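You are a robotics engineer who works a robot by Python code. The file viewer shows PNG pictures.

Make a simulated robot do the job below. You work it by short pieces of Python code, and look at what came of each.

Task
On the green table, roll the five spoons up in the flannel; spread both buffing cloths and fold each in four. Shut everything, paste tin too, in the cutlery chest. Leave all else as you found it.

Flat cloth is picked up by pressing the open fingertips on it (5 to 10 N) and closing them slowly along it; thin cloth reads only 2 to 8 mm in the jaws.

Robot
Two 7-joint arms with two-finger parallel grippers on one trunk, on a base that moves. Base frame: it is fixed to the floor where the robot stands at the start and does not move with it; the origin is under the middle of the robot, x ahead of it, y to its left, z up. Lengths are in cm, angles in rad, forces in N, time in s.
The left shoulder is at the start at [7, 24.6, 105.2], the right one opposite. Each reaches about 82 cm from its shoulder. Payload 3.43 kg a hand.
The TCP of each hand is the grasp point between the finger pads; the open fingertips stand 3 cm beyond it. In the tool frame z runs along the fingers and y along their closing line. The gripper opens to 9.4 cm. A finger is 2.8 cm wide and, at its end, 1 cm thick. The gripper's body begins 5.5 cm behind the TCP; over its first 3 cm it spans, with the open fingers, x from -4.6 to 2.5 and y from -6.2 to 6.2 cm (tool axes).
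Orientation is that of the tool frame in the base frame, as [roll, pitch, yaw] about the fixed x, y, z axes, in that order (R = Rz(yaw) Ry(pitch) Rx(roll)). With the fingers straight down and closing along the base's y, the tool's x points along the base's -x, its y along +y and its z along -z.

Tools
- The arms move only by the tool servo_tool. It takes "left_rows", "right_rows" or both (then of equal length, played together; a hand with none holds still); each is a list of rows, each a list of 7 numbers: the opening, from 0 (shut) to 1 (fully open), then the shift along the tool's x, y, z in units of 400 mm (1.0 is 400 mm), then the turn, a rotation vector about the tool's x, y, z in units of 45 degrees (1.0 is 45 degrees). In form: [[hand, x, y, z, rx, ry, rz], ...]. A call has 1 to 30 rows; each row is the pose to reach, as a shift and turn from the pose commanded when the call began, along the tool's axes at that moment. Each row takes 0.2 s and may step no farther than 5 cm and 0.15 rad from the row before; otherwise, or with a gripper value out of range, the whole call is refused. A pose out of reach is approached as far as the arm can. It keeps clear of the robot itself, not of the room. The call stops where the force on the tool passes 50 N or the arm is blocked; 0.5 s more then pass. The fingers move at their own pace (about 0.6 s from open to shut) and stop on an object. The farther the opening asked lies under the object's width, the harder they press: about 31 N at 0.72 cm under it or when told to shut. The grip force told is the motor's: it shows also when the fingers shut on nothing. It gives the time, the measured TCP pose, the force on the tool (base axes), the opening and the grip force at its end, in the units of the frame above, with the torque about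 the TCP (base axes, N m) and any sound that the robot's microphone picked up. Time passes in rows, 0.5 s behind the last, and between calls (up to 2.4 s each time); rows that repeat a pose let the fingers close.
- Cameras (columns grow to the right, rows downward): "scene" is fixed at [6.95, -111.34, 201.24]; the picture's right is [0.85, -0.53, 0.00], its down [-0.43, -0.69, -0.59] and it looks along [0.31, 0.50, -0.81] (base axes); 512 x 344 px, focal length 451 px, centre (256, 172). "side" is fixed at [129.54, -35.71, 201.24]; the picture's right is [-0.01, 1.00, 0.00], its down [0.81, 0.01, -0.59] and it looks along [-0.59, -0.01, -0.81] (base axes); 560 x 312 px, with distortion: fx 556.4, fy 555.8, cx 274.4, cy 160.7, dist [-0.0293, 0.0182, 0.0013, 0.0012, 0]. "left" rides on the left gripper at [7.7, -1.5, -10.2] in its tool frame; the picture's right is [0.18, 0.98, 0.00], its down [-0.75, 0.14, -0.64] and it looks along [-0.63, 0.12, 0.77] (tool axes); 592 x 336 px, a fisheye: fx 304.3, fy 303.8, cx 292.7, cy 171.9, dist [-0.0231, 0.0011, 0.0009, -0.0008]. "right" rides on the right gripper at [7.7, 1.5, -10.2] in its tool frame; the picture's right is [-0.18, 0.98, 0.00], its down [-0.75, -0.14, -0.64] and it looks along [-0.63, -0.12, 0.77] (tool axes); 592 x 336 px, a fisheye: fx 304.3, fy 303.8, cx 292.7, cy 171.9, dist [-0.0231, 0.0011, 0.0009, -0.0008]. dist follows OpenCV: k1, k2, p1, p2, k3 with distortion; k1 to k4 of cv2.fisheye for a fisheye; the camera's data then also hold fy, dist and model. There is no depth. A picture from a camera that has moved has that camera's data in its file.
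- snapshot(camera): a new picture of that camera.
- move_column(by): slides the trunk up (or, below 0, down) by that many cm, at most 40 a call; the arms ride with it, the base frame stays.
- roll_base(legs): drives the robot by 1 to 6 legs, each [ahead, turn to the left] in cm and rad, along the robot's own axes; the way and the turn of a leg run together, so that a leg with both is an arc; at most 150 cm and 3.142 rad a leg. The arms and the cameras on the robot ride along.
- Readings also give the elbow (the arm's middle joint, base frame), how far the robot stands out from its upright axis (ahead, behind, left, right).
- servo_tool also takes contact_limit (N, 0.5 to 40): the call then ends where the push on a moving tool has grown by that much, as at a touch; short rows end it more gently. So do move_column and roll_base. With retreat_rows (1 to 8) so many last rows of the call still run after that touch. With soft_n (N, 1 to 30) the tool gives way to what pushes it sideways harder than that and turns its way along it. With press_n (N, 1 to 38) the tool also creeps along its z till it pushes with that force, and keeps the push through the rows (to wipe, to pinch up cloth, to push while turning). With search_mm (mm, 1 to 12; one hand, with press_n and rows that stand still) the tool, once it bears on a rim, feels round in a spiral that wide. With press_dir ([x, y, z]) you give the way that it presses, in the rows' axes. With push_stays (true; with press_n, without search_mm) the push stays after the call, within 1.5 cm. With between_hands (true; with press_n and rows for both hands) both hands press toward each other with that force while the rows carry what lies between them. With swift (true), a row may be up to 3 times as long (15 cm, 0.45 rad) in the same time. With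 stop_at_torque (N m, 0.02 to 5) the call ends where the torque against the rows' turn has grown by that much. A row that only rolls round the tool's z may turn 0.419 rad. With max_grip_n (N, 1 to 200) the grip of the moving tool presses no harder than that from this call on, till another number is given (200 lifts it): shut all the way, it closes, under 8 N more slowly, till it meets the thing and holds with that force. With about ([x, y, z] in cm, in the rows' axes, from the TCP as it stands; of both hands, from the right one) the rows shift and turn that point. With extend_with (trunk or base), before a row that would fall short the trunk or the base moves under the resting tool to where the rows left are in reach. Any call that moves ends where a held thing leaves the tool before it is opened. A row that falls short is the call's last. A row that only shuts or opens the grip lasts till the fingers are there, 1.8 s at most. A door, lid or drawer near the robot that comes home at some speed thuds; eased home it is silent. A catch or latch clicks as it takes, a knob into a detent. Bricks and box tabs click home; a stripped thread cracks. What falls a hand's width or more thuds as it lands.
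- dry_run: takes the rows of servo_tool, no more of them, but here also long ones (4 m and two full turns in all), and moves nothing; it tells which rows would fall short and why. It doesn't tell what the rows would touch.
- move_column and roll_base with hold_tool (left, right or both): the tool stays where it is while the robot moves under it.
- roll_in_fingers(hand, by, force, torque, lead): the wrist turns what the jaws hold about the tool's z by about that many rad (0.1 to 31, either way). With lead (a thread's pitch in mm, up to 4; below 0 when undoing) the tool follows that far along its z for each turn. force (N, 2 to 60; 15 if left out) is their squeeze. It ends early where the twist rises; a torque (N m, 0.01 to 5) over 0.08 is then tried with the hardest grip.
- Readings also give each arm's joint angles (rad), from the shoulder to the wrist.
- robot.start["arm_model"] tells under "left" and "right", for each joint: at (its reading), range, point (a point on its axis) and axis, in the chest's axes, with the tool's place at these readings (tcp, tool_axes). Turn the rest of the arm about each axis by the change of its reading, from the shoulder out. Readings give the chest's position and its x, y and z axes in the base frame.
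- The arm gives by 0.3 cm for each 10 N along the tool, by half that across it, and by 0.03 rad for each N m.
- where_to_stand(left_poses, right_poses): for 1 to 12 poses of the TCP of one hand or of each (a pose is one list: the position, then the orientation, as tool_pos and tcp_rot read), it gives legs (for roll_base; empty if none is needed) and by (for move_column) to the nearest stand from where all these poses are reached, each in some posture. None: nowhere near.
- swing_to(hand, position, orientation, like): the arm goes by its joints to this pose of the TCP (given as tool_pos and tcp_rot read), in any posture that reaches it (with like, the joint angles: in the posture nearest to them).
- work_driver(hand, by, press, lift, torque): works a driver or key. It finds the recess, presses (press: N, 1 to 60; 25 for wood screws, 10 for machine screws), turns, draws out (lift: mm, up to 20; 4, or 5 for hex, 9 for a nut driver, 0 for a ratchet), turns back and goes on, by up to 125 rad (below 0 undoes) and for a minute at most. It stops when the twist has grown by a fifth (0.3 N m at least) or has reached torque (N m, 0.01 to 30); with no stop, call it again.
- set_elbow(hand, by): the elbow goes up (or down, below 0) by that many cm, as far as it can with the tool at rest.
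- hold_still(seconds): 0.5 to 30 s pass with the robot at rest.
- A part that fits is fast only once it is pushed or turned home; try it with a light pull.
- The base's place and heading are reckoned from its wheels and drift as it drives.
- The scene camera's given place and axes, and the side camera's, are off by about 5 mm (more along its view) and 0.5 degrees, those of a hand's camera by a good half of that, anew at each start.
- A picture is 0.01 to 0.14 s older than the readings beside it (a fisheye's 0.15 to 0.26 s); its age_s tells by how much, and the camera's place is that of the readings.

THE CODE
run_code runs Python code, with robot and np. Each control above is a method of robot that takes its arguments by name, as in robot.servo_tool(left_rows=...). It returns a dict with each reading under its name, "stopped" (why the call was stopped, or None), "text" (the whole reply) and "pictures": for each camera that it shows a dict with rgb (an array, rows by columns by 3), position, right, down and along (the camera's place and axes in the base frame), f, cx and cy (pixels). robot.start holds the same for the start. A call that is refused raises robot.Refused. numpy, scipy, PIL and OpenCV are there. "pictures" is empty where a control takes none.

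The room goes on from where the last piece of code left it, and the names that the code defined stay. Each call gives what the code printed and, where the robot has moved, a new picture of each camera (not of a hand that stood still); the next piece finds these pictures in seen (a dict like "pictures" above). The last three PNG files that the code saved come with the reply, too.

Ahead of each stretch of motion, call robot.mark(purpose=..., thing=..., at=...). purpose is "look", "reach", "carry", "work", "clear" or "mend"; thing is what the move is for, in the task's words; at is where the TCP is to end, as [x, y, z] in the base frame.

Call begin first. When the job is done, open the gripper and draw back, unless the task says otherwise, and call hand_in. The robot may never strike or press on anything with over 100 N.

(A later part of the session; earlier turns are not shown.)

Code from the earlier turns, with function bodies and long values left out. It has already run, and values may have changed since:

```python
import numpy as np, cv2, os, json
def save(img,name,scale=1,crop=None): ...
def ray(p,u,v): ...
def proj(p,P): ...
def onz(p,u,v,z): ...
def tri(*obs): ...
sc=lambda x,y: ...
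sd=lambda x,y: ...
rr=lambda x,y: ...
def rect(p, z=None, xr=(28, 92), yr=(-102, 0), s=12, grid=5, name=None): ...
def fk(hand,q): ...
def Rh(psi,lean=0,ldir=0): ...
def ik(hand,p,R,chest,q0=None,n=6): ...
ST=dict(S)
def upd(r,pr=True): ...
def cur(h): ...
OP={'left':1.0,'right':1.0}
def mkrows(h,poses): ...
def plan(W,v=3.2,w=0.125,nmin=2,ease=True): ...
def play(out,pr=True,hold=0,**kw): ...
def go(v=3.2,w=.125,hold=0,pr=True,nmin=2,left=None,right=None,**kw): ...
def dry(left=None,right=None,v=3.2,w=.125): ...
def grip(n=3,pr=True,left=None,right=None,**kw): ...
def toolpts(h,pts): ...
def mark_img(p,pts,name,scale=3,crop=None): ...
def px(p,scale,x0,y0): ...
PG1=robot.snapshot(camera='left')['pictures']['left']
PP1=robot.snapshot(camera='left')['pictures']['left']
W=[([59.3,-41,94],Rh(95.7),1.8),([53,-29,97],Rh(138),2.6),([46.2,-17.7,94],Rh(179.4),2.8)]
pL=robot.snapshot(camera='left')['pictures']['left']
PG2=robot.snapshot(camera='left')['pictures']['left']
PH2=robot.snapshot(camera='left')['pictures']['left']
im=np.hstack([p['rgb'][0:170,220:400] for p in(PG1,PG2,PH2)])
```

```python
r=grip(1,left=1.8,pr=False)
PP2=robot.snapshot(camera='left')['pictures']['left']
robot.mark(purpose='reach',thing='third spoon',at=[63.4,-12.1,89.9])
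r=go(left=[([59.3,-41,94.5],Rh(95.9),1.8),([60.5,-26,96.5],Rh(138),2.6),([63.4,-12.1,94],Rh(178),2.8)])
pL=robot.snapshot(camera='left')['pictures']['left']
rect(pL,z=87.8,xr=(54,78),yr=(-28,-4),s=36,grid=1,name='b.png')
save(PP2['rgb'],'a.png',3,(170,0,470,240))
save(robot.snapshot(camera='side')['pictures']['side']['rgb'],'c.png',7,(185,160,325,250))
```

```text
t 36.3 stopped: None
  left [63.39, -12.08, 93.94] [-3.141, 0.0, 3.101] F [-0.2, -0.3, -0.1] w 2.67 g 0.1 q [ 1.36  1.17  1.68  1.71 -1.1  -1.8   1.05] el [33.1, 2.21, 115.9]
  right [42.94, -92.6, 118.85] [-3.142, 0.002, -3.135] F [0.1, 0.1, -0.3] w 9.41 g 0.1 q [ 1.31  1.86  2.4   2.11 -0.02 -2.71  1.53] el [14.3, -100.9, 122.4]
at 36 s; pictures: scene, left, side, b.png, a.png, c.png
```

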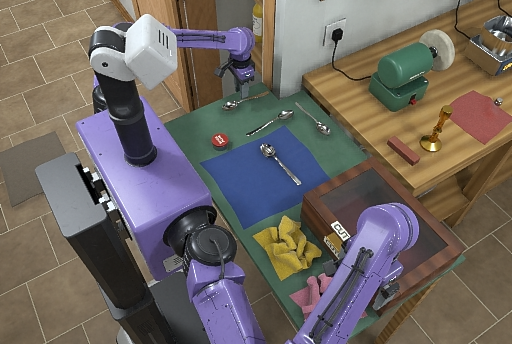

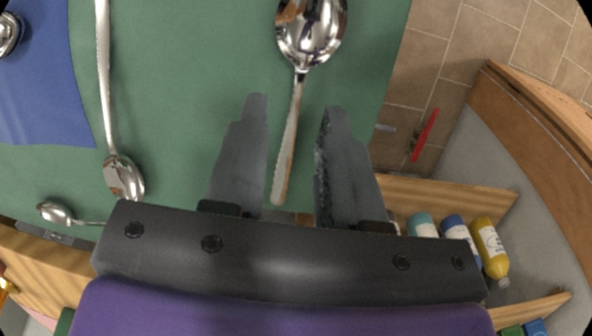

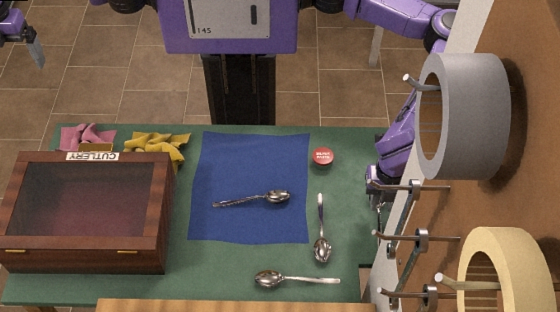

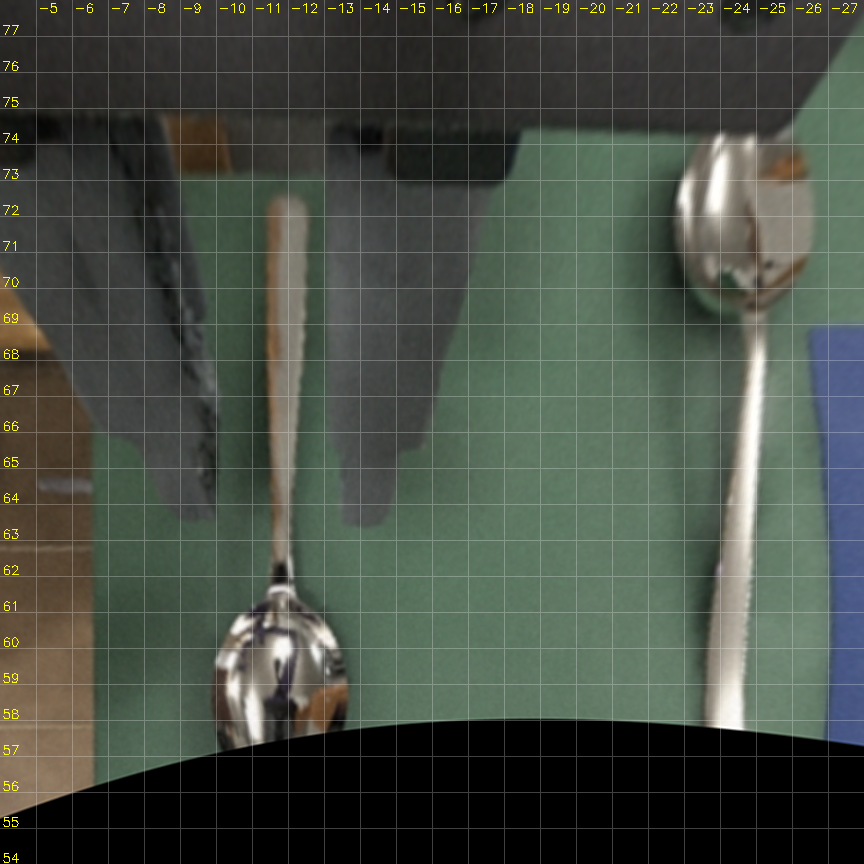

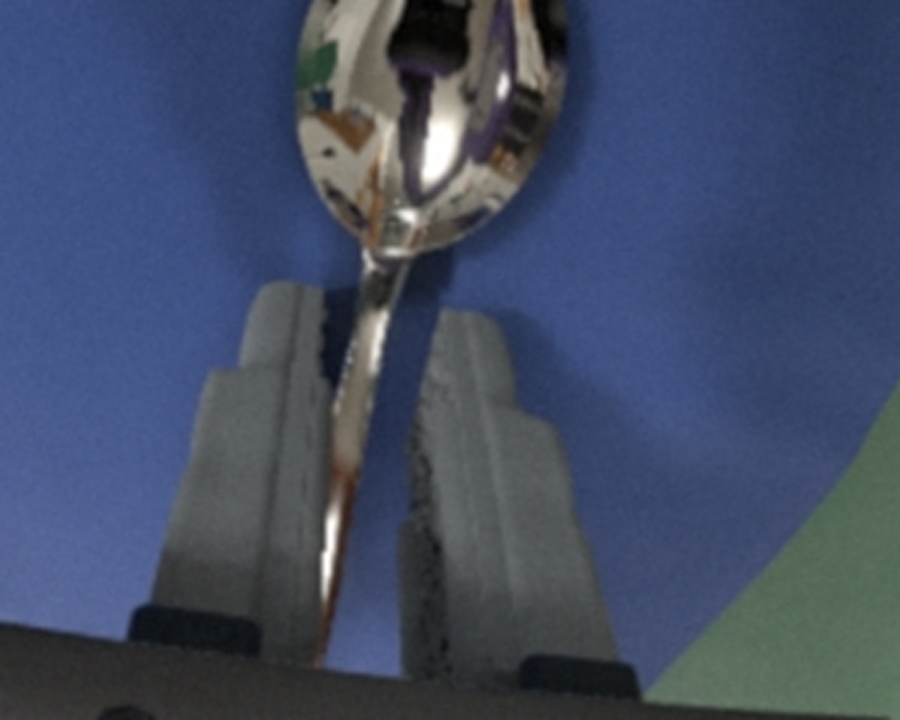

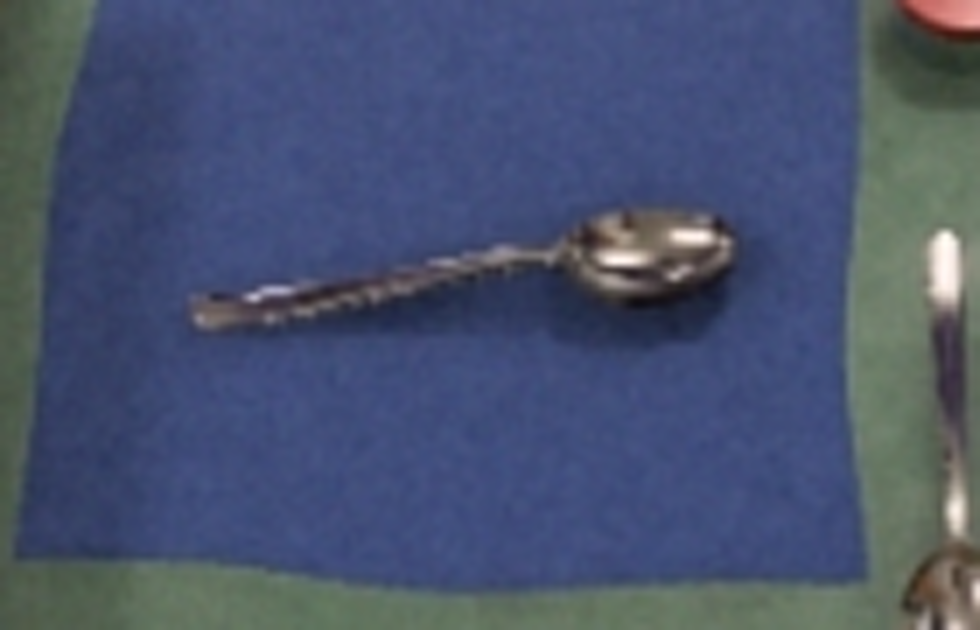

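```python
r=go(left=[([63.7,-11.85,89.9],Rh(180),2.4)],v=2.2,pr=False)
r=grip(2,left=0)
assert .3<ST['left_gripper_width']<.9
PG3=robot.snapshot(camera='left')['pictures']['left']
robot.mark(purpose='carry',thing='third spoon',at=[59.3,-41.1,91.55])
r=go(left=[([63.0,-12.3,94.5],None,None),([60,-26,96],Rh(140),None),([59.3,-40.6,95],Rh(97),None),([59.33,-41.1,92.6],Rh(95.9),None)],pr=False)
r=go(left=[([59.33,-41.1,91.5],Rh(95.9),None)],v=.5,contact_limit=3)
r=grip(1,left=1.8,pr=False)
PP3=robot.snapshot(camera='left')['pictures']['left']
robot.mark(purpose='reach',thing='fourth spoon',at=[67.2,-25.5,89.9])
r=go(left=[([59.3,-41,95],Rh(95.9),1.8),([63,-33,96.5],Rh(138),2.6),([67.2,-25.5,94],Rh(180),2.8)])
pL=robot.snapshot(camera='left')['pictures']['left']
rect(pL,z=87.8,xr=(56,80),yr=(-44,-18),s=36,grid=1,name='b.png')
im=np.hstack([p['rgb'][0:170,220:400] for p in(PG1,PG3,PP3)]);save(im,'a.png',2.5)
save(robot.snapshot(camera='scene')['pictures']['scene']['rgb'],'c.png',8,(220,120,340,210))
```

```text
t 38.4 stopped: None
  left [63.73, -11.9, 89.93] [-3.142, -0.002, 3.142] F [-0.2, -0.3, 0.8] w 0.55 g 30.8 q [ 1.31  1.14  1.63  1.66 -1.19 -1.68  1.03] el [33.7, 1.8, 114.9]
  right [42.94, -92.62, 118.84] [-3.142, 0.002, -3.135] F [0.3, 0.1, -0.2] w 9.41 g 0.0 q [ 1.31  1.86  2.4   2.11 -0.02 -2.71  1.53] el [14.3, -100.9, 122.4]
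t 43.5 stopped: None
  left [59.27, -41.1, 91.53] [3.14, 0.0, 1.67] F [-0.3, -0.1, -0.4] w 0.55 g 31.1 q [ 1.29  0.54  1.66  1.77 -1.2  -1.91  0.36] el [44.8, -10.8, 111.3]
  right [42.94, -92.62, 118.84] [-3.142, 0.002, -3.135] F [0.3, 0.2, -0.3] w 9.41 g 0.1 q [ 1.3   1.86  2.42  2.11 -0.   -2.72  1.54] el [14.4, -100.9, 122.2]
t 47.5 stopped: None
  left [67.22, -25.53, 94.05] [3.14, -0.004, 3.14] F [-0.3, -0.4, -0.4] w 2.67 g 0.1 q [ 1.45  0.81  1.58  1.59 -1.08 -1.82  1.34] el [41.4, -4.3, 115.7]
  right [42.96, -92.62, 118.85] [-3.142, 0.002, -3.135] F [-0.1, 0.1, -0.2] w 9.41 g 0.1 q [ 1.3   1.86  2.42  2.11 -0.   -2.72  1.54] el [14.4, -100.9, 122.2]
at 47 s; pictures: scene, left, side, b.png, a.png, c.png
```

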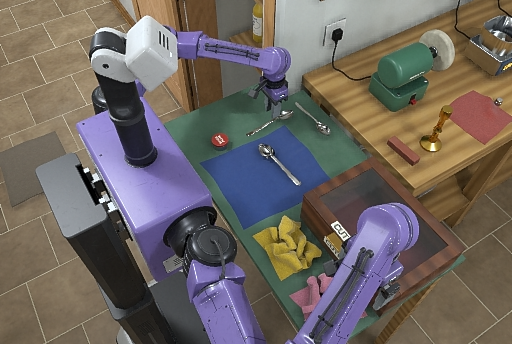

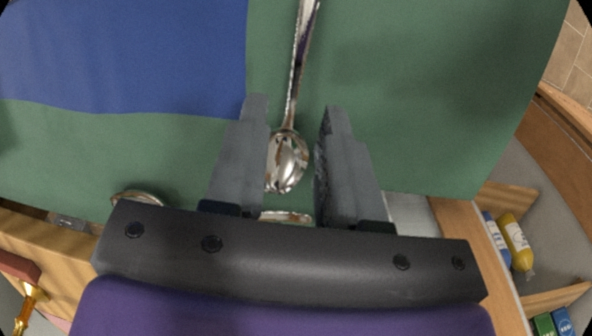

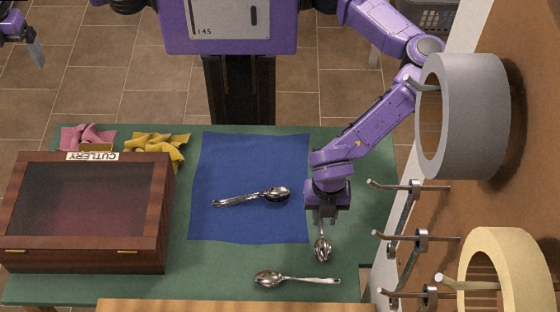

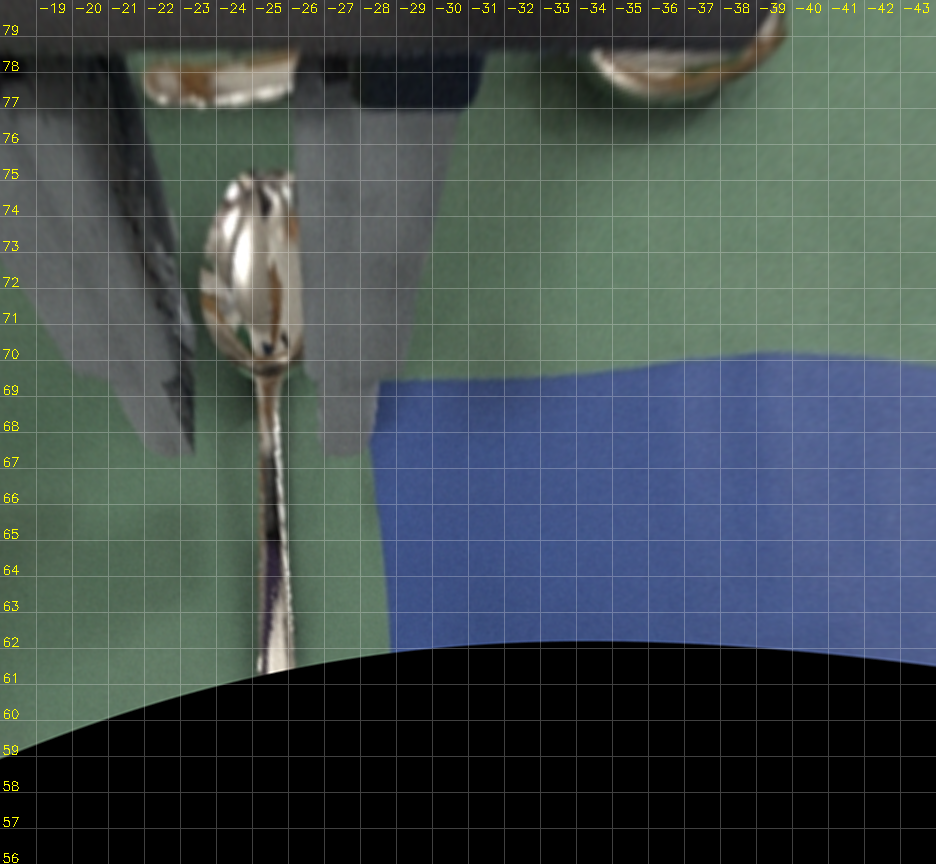

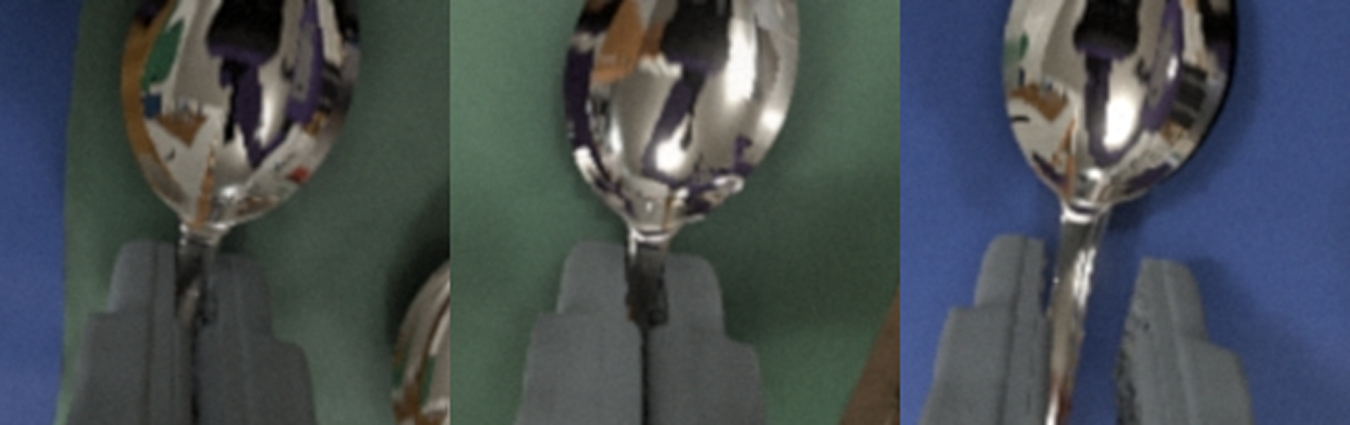

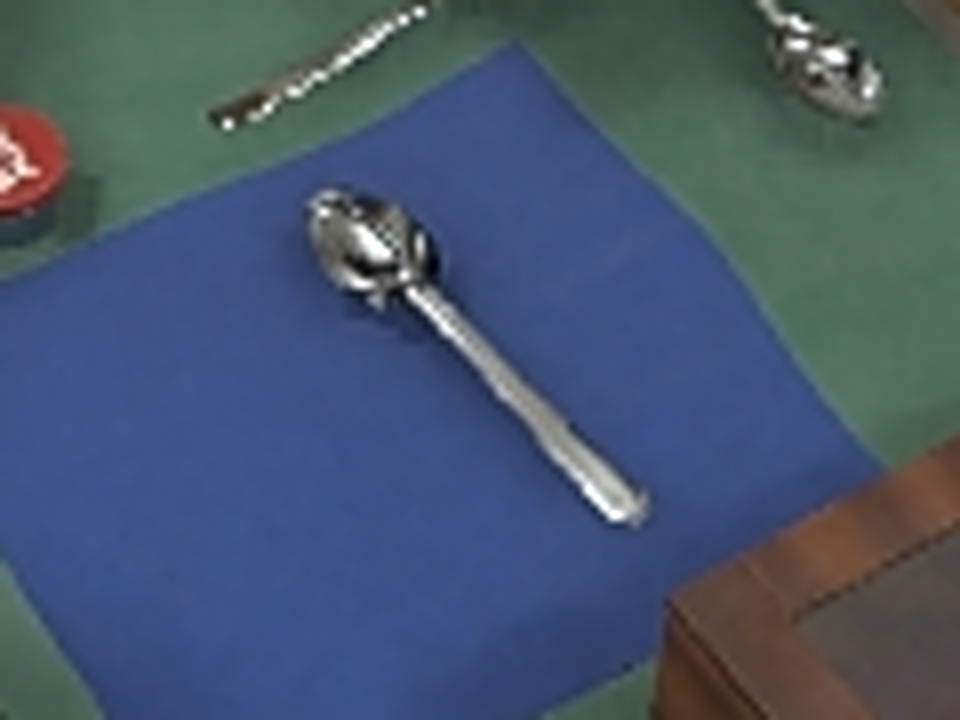

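```python
r=go(left=[([67.5,-25.5,89.9],Rh(180.8),2.4)],v=2.2,pr=False)
r=grip(2,left=0)
assert .3<ST['left_gripper_width']<.9
PG4=robot.snapshot(camera='left')['pictures']['left']
robot.mark(purpose='carry',thing='fourth spoon',at=[56.5,-43.8,90.25])
r=go(left=[([67,-25.8,94.5],None,None),([61,-34,96],Rh(140),None),([56.6,-43.3,95],Rh(97),None),([56.5,-43.8,92.6],Rh(95.9),None)])
pL=robot.snapshot(camera='left')['pictures']['left']
save(pL['rgb'],'a.png',2.3)
save(robot.snapshot(camera='side')['pictures']['side']['rgb'],'c.png',7,(185,160,325,250))
```

```text
t 49.5 stopped: None
  left [67.51, -25.49, 89.94] [3.138, 0.005, -3.122] F [-0.9, -0.1, 0.4] w 0.55 g 31.0 q [ 1.4   0.79  1.55  1.55 -1.18 -1.7   1.31] el [41.6, -4.8, 114.3]
  right [42.94, -92.62, 118.84] [-3.142, 0.002, -3.135] F [-0.1, 0.1, -0.3] w 9.41 g 0.0 q [ 1.3   1.86  2.42  2.11 -0.   -2.72  1.54] el [14.4, -100.9, 122.2]
t 53.3 stopped: None
  left [56.45, -43.74, 92.63] [3.14, 0.002, 1.675] F [-0.4, 0.2, -0.2] w 0.55 g 31.0 q [ 1.33  0.5   1.64  1.84 -1.17 -1.92  0.48] el [45.5, -11.9, 112.1]
  right [42.95, -92.62, 118.84] [-3.142, 0.002, -3.135] F [0.1, 0.0, 0.1] w 9.41 g 0.2 q [ 1.3   1.86  2.42  2.11 -0.   -2.72  1.54] el [14.4, -100.9, 122.2]
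at 53 s; pictures: scene, left, side, a.png, c.png
```

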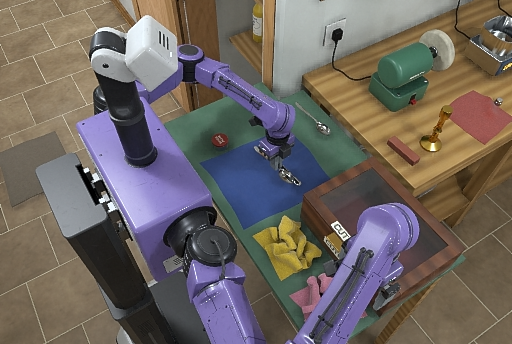

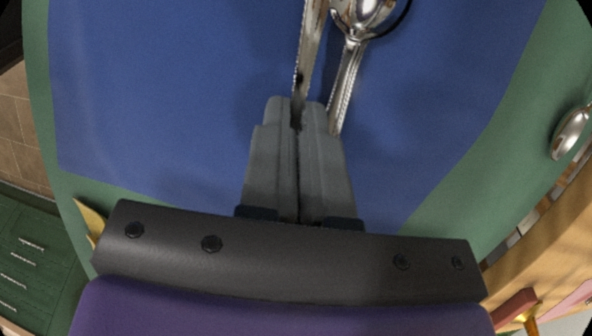

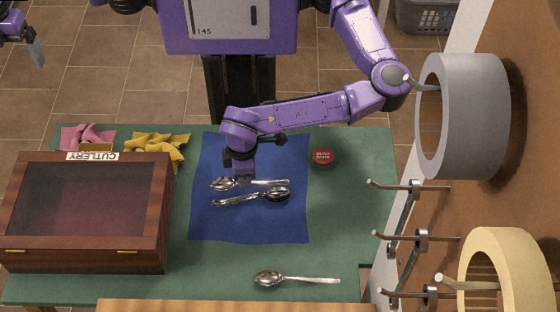

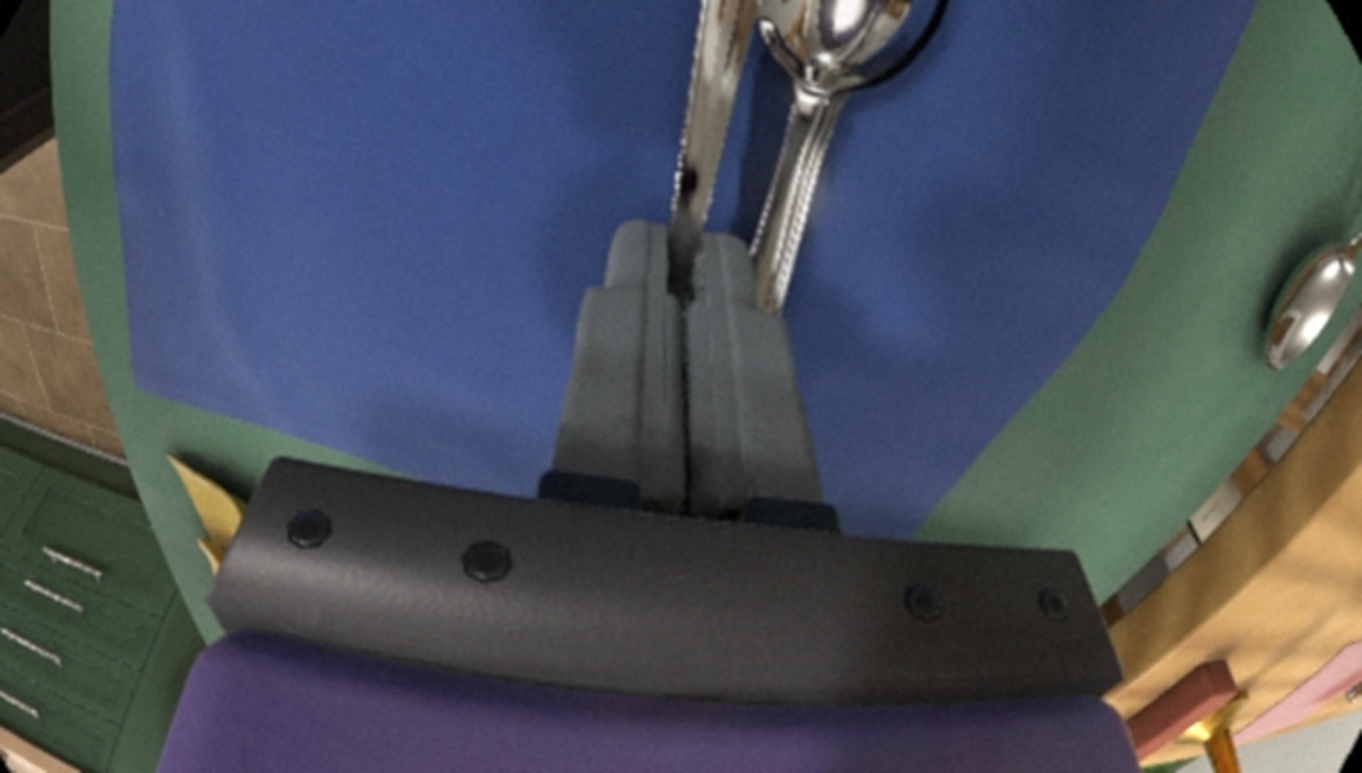

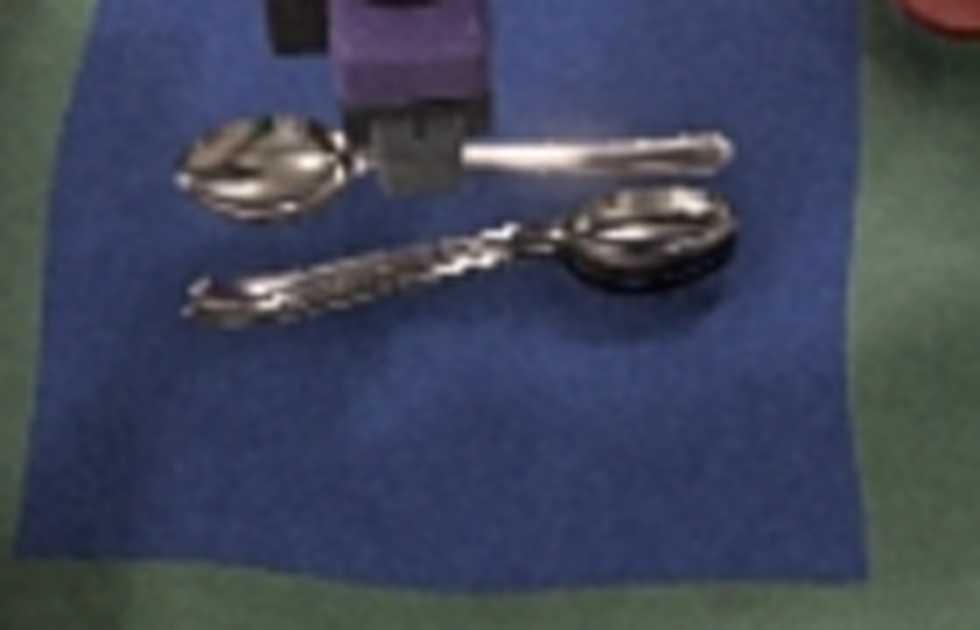

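```python
r=go(left=[([56.4,-43.8,90.25],Rh(95.9),None)],v=.5,contact_limit=3)
r=grip(1,left=1.5,pr=False)
PP4=robot.snapshot(camera='left')['pictures']['left']
robot.mark(purpose='reach',thing='fifth spoon',at=[79.3,-32.5,89.9])
W=[([56.4,-43.7,95],Rh(95.9),1.5),([68,-38,96],Rh(93),2.6),([79.3,-32.6,94],Rh(91),2.8)]
dry(left=W+[([79.3,-32.6,89.9],None,None)])
r=go(left=W)
pL=robot.snapshot(camera='left')['pictures']['left']
rect(pL,z=87.8,xr=(68,88),yr=(-44,-18),s=36,grid=1,name='b.png')
save(PP4['rgb'],'a.png',3,(170,0,470,240))
save(robot.snapshot(camera='scene')['pictures']['scene']['rgb'],'c.png',8,(220,120,340,210))
```

```text
t 55.1 stopped: None
  left [56.36, -43.83, 90.29] [3.14, 0.002, 1.667] F [-0.5, 0.0, 0.0] w 0.55 g 31.4 q [ 1.28  0.49  1.63  1.82 -1.24 -1.89  0.45] el [45.3, -12.1, 110.6]
  right [42.95, -92.63, 118.84] [-3.142, 0.002, -3.135] F [0.0, 0.3, 0.1] w 9.41 g 0.1 q [ 1.29  1.86  2.43  2.1   0.   -2.73  1.54] el [14.4, -100.9, 122.2]
13 rows; every row is in reach
t 58.8 stopped: None
  left [79.24, -32.46, 93.93] [-3.14, 0.0, 1.592] F [-0.4, -0.2, 0.0] w 2.85 g 0.1 q [ 1.38  0.21  1.84  0.7  -1.25 -1.92 -0.47] el [48.1, -20.1, 113.6]
  right [42.95, -92.62, 118.84] [-3.142, 0.002, -3.135] F [0.2, 0.2, 0.1] w 9.41 g 0.0 q [ 1.3   1.86  2.42  2.11 -0.   -2.72  1.54] el [14.4, -100.9, 122.2]
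at 59 s; pictures: scene, left, side, b.png, a.png, c.png
```

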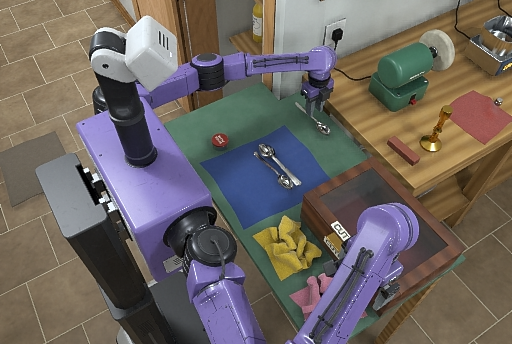

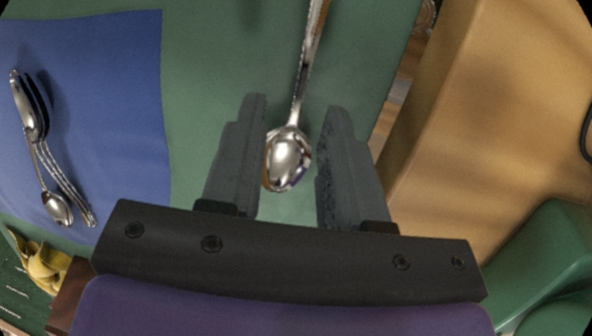

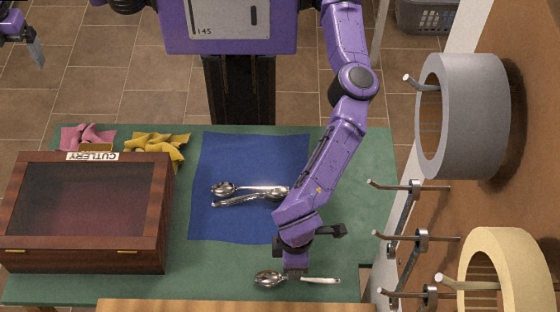

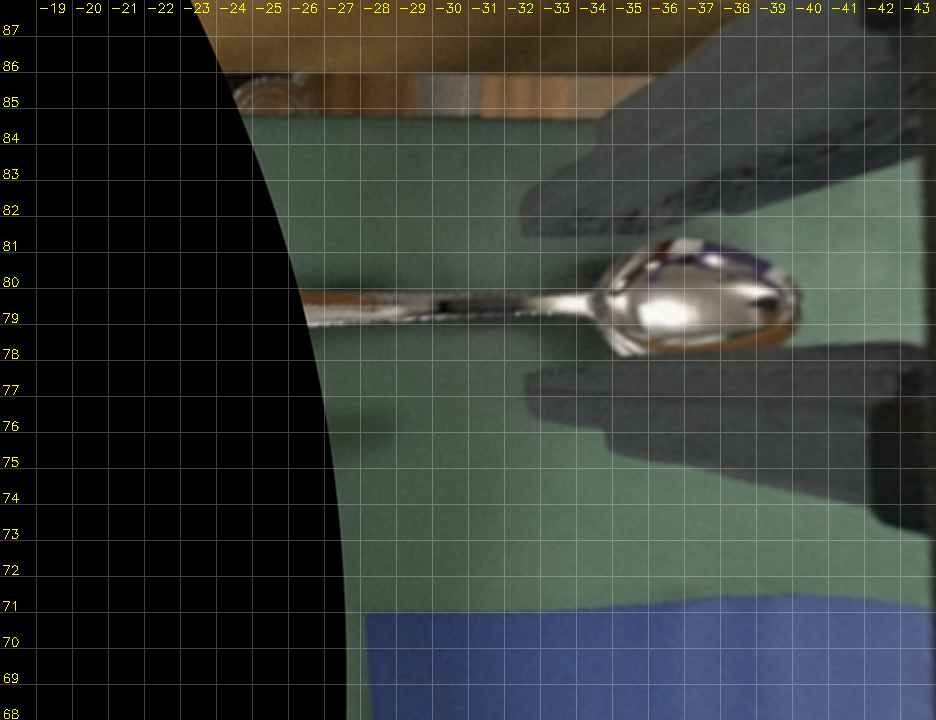

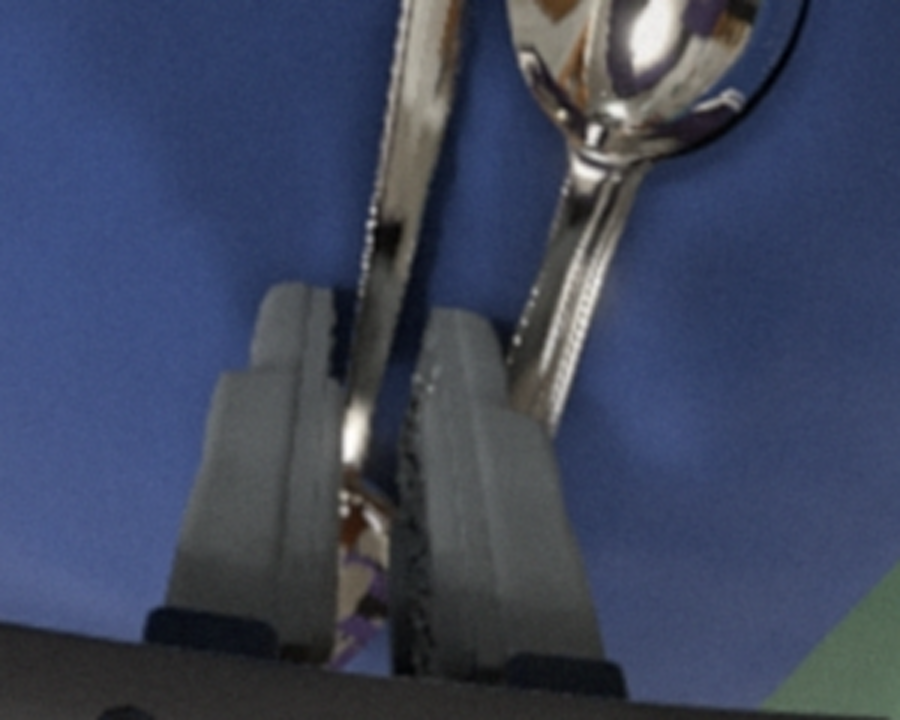

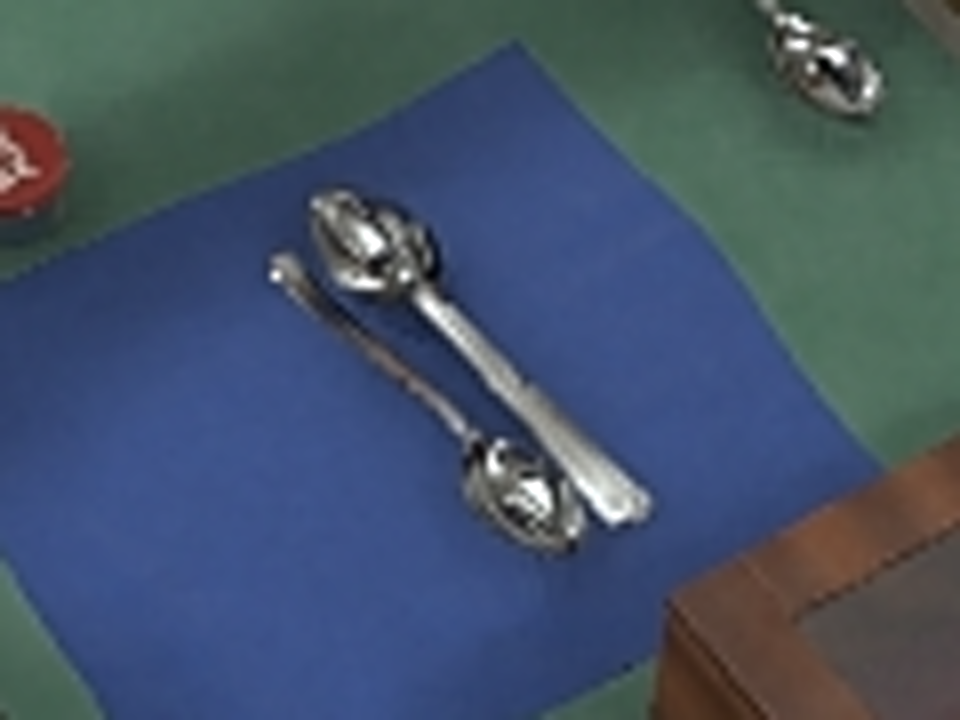

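```python
r=go(left=[([79.5,-32.45,89.9],Rh(91),2.4)],v=2.2,pr=False)
r=grip(2,left=0)
assert .3<ST['left_gripper_width']<.9
PG5=robot.snapshot(camera='left')['pictures']['left']
robot.mark(purpose='carry',thing='fifth spoon',at=[56.4,-43.8,91.1])
r=go(left=[([78.6,-32.8,94],None,None),([67,-38.5,96],Rh(93),None),([56.9,-43.5,95],Rh(95.6),None),([56.38,-43.8,92.6],Rh(95.6),None)],pr=False)
r=go(left=[([56.38,-43.8,91.1],Rh(95.6),None)],v=.5,contact_limit=3)
r=grip(1,left=1.5,pr=False)
PP5=robot.snapshot(camera='left')['pictures']['left']
im=np.hstack([p['rgb'][0:220,220:400] for p in(PG4,PG5,PP5)]);save(im,'a.png',2.5)
```

```text
t 60.8 stopped: None
  left [79.52, -32.47, 89.89] [-3.14, -0.002, 1.583] F [-0.2, 0.4, -0.1] w 0.57 g 31.0 q [ 1.34  0.15  1.8   0.59 -1.29 -1.8  -0.58] el [48.0, -21.6, 112.4]
  right [42.94, -92.63, 118.84] [-3.142, 0.002, -3.135] F [-0.2, 0.1, 0.1] w 9.41 g 0.0 q [ 1.3   1.86  2.42  2.11 -0.   -2.72  1.54] el [14.4, -100.9, 122.2]
t 65.2 stopped: None
  left [56.41, -43.82, 91.11] [3.136, 0.0, 1.668] F [-0.2, -0.3, -0.3] w 0.57 g 31.0 q [ 1.27  0.49  1.65  1.83 -1.23 -1.92  0.47] el [45.2, -12.1, 110.7]
  right [42.95, -92.63, 118.83] [-3.142, 0.002, -3.135] F [-0.1, -0.1, -0.1] w 9.41 g 0.0 q [ 1.3   1.86  2.42  2.11 -0.   -2.72  1.54] el [14.4, -100.9, 122.2]
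at 66 s; pictures: scene, left, side, a.png
```

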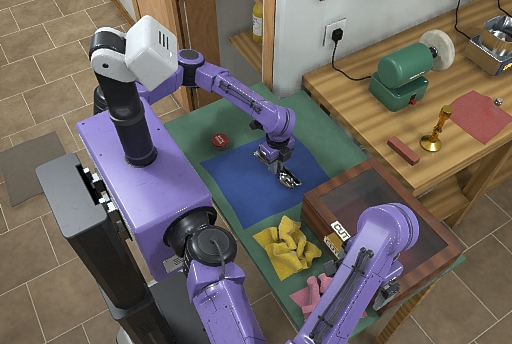

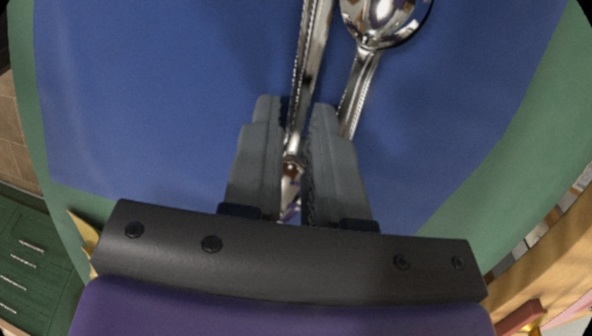

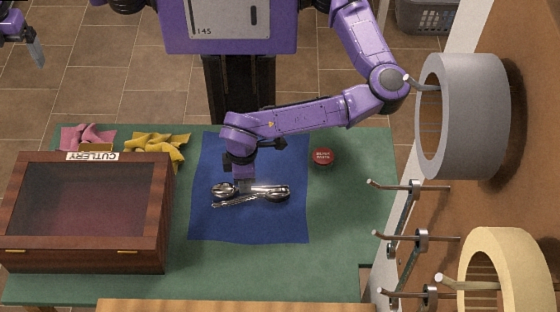

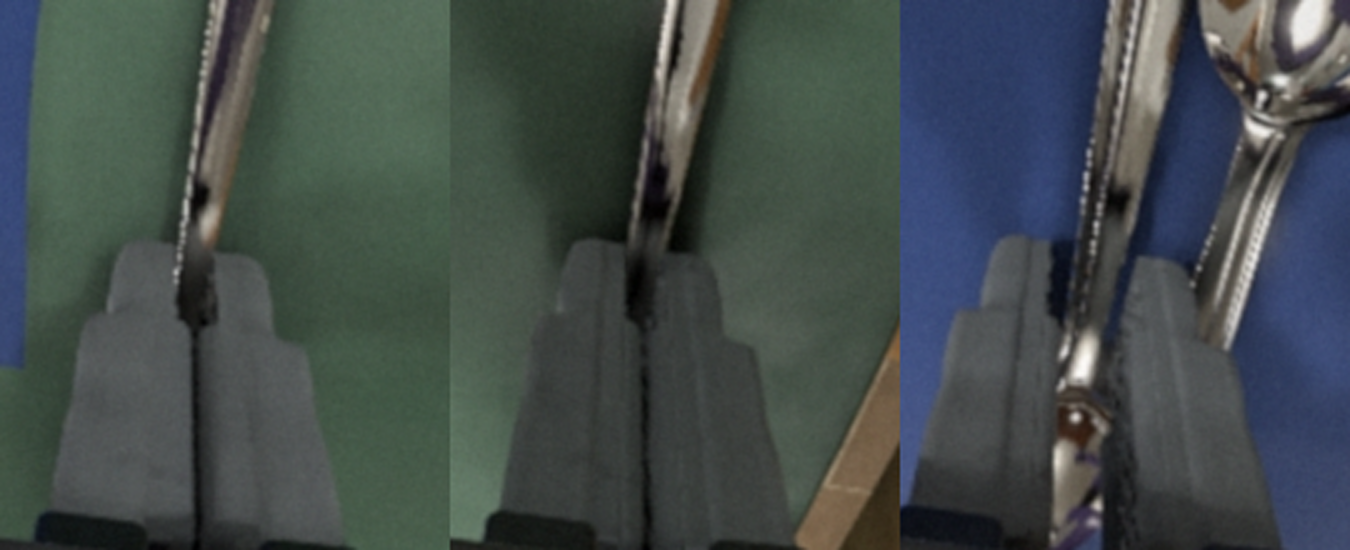

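```python
robot.mark(purpose='reach',thing='flannel',at=[68,-35,89.4])
r=upd(robot.move_column(by=6.5),False)
WL=[([60,-40,97.5],Rh(93),2.5),([66,-36,96],Rh(90),3.5),([67.9,-35,91.5],Rh(90),3.6)]
WR=[([56,-67,113],Rh(235),6),([66,-51,103],Rh(270),3.6),([67.5,-49.3,91.5],Rh(270),3.6)]
dry(left=WL,right=WR)
print(ST['chest position'],ST['right_tool_pos'])
```

```text
22 rows; every row is in reach
[12.67, -48.05, 124.73] [42.9, -92.61, 125.3]
at 67 s; pictures: scene, right, left, side
```

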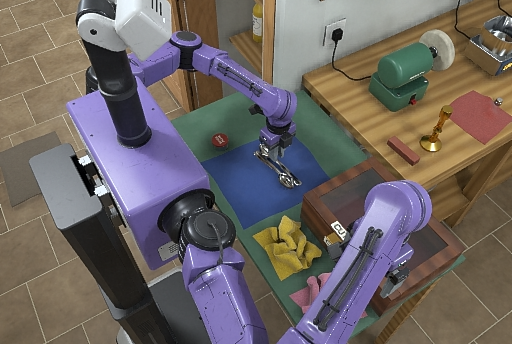

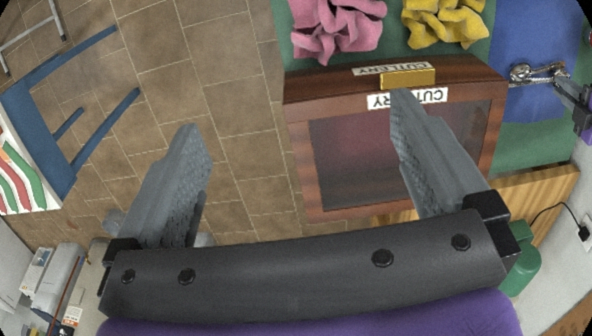

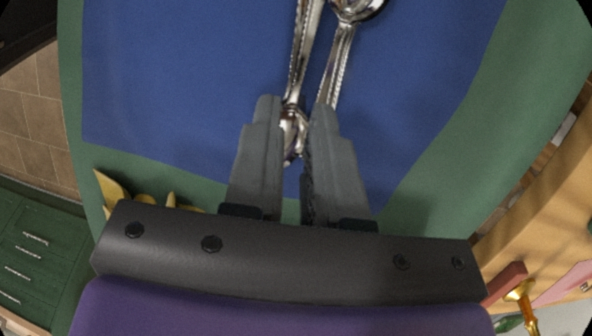

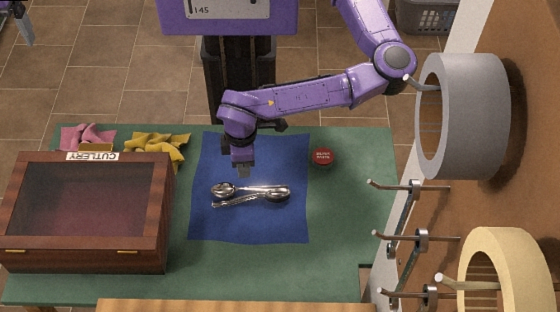

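```python
P3=dict(seen)
def snap(c): return robot.snapshot(camera=c)['pictures'][c]
r=go(left=WL,right=WR,contact_limit=None) if False else go(left=WL,right=WR)
pL=snap('left');pR=snap('right')
rect(pL,z=86.5,xr=(52,76),yr=(-50,-26),s=30,grid=1,name='a.png')
rect(pR,z=86.5,xr=(52,76),yr=(-60,-36),s=30,grid=1,name='b.png')
```

```text
t 72.1 stopped: None
  left [67.96, -34.96, 91.53] [3.14, 0.0, 1.571] F [-0.5, 0.0, 0.3] w 3.56 g 0.0 q [ 1.15  0.51  1.76  1.39 -1.37 -1.79 -0.16] el [44.1, -11.7, 114.5]
  right [67.49, -49.3, 91.52] [-3.14, -0.005, -1.569] F [0.2, 0.4, 0.0] w 3.73 g 0.0 q [ 0.96  0.13  2.06  1.2  -1.59 -2.05 -0.  ] el [44.5, -73.7, 109.4]
at 72 s; pictures: scene, right, left, side, a.png, b.png
```

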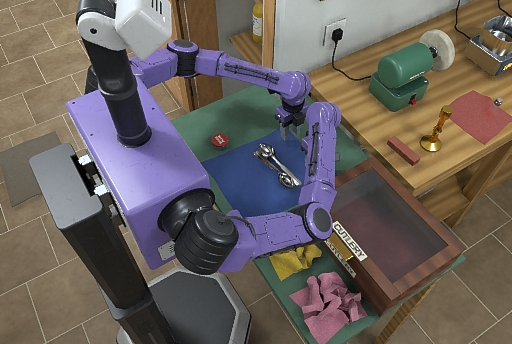

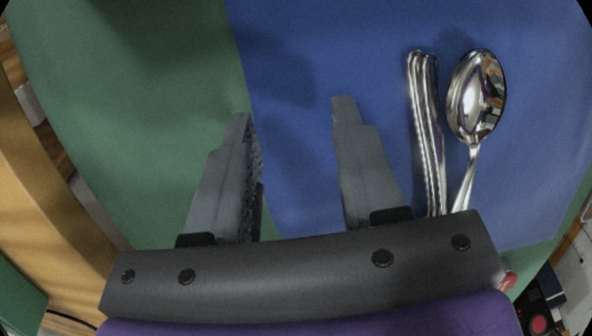

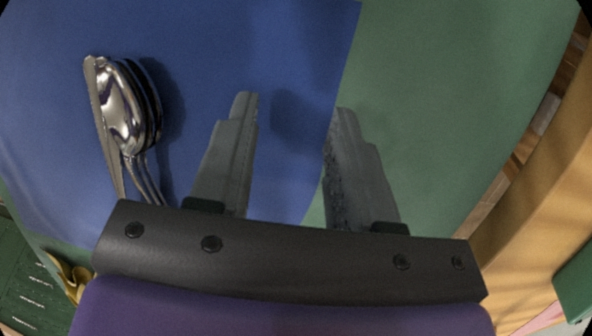

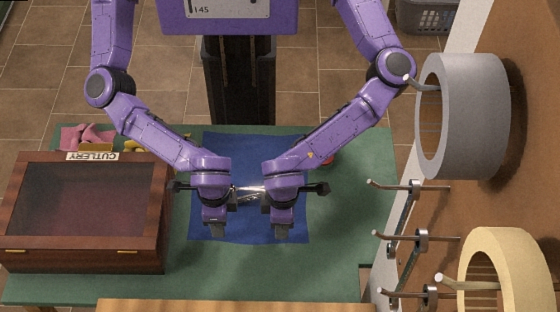

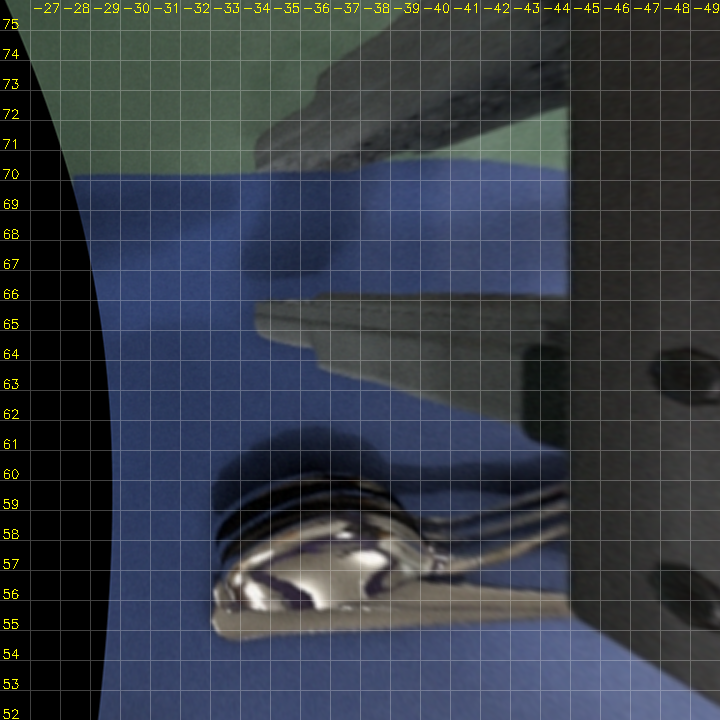

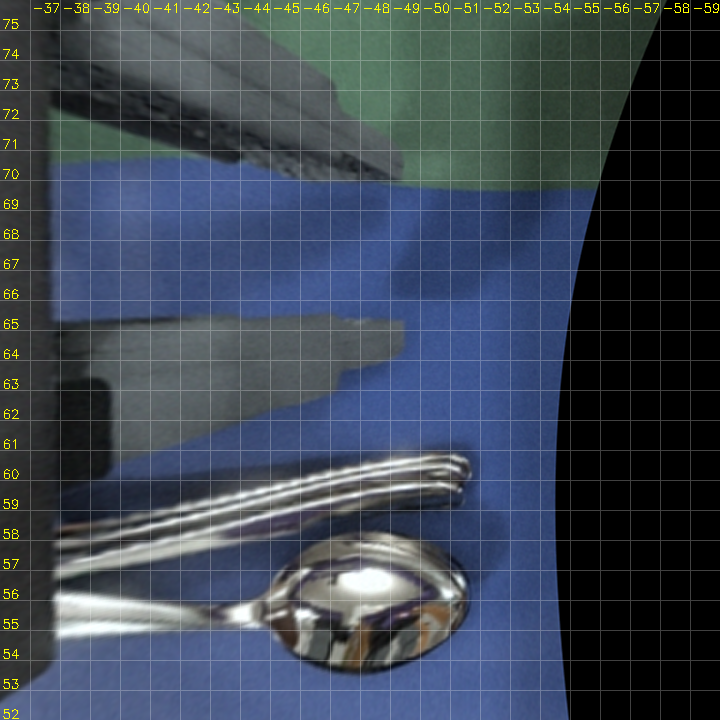

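```python
robot.mark(purpose='work',thing='flannel',at=[66.4,-35,89.4])
r=go(left=[([67.9,-35,89.8],Rh(90),None)],right=[([67.45,-49.3,89.8],Rh(270),None)],v=1.2)
def pinch(hands,shift=None,press=7,step=.4,n0=4,end=0,n1=2,**kw):
    """press on, then close slowly; shift: {hand: base-frame vector} made while closing"""
    w0={h:OP[h]*9.41 for h in hands};n=int(np.ceil((max(w0.values())-.9)/step));rows={}
    for h in hands:
        p,R=cur(h);s=R.T@np.array((shift or {}).get(h,[0,0,0]),float)/40;s[2]=0
        L=[[w0[h]/9.41,0,0,0,0,0,0]]*n0
        for i in range(1,n+1):
            w=w0[h]+(.9-w0[h])*i/n;k=(w0[h]-w)/(w0[h]-.5)
            L.append([w/9.41,*(s*k),0,0,0])
        L+=[[end/9.41,*s,0,0,0]]*n1
        rows[h+'_rows']=[[float(x) for x in q] for q in L];OP[h]=end/9.41
    r=upd(robot.servo_tool(**rows,press_n=press,**kw));print(r['text'].split('\nt:')[0][:300] if not r['text'].startswith('t:') else '')
    return r
r=pinch(['left','right'],{'left':[-1.4,0,0],'right':[-1.4,0,0]})
print(r['text'])
im=np.hstack([snap(c)['rgb'][0:230,170:430] for c in('left','right')]);save(im,'a.png',2.6)
```

```text
t 73.2 stopped: None
  left [67.96, -35.02, 89.82] [3.14, 0.0, 1.571] F [-0.1, -0.1, 0.2] w 3.56 g 0.0 q [ 1.13  0.5   1.74  1.36 -1.4  -1.74 -0.18] el [44.0, -12.0, 114.0]
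  right [67.48, -49.28, 89.83] [-3.142, 0.004, -1.571] F [0.3, -0.1, 0.3] w 3.73 g 0.1 q [ 0.95  0.13  2.04  1.17 -1.62 -1.98 -0.05] el [44.2, -73.6, 109.0]
t 76.1 stopped: None
  left [66.48, -35.07, 89.05] [3.135, 0.004, 1.571] F [1.9, -0.7, 6.0] w 0.6 g 28.0 q [ 1.12  0.53  1.71  1.42 -1.42 -1.71 -0.16] el [43.5, -11.2, 113.8]
  right [66.09, -49.25, 89.1] [-3.135, 0.005, -1.574] F [2.9, 0.6, 8.5] w 0.85 g 3.5 q [ 0.93  0.16  2.01  1.23 -1.63 -1.96 -0.01] el [43.8, -74.5, 108.5]

t: 76.1
left_tool_pos: [66.48, -35.07, 89.05]
left_tcp_rot: [3.135, 0.004, 1.571]
left_contact_force: [1.9, -0.7, 6.0]
left_wrist_torque: [0.02, -0.02, -0.02]
left_gripper_width: 0.6
left_grip_force: 28.0
left_joint angles: [1.124, 0.529, 1.71, 1.424, -1.419, -1.707, -0.162]
left_elbow: [43.5, -11.2, 113.8]
right_tool_pos: [66.09, -49.25, 89.1]
right_tcp_rot: [-3.135, 0.005, -1.574]
right_contact_force: [2.9, 0.6, 8.5]
right_wrist_torque: [-0.04, 0.06, 0.01]
right_gripper_width: 0.85
right_grip_force: 3.5
right_joint angles: [0.929, 0.162, 2.011, 1.232, -1.628, -1.96, -0.01]
right_elbow: [43.8, -74.5, 108.5]
left joints allow a turn about the tool's z of: [2.793, -3.142]
right joints allow a turn about the tool's z of: [2.967, -2.967]
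trunk travel left (down, up): [-82.8, 1.2]
robot x, y, heading: [12.42, -48.25, 0.006]
stands out: [59.0, 27.0, 44.0, 34.0]
chest position: [12.56, -48.04, 124.87]
chest axes: [[1.0, 0.0061, 0.001], [-0.0061, 1.0, 0.0001], [-0.001, -0.0001, 1.0]]
at 76 s; pictures: scene, right, left, side, a.png
```

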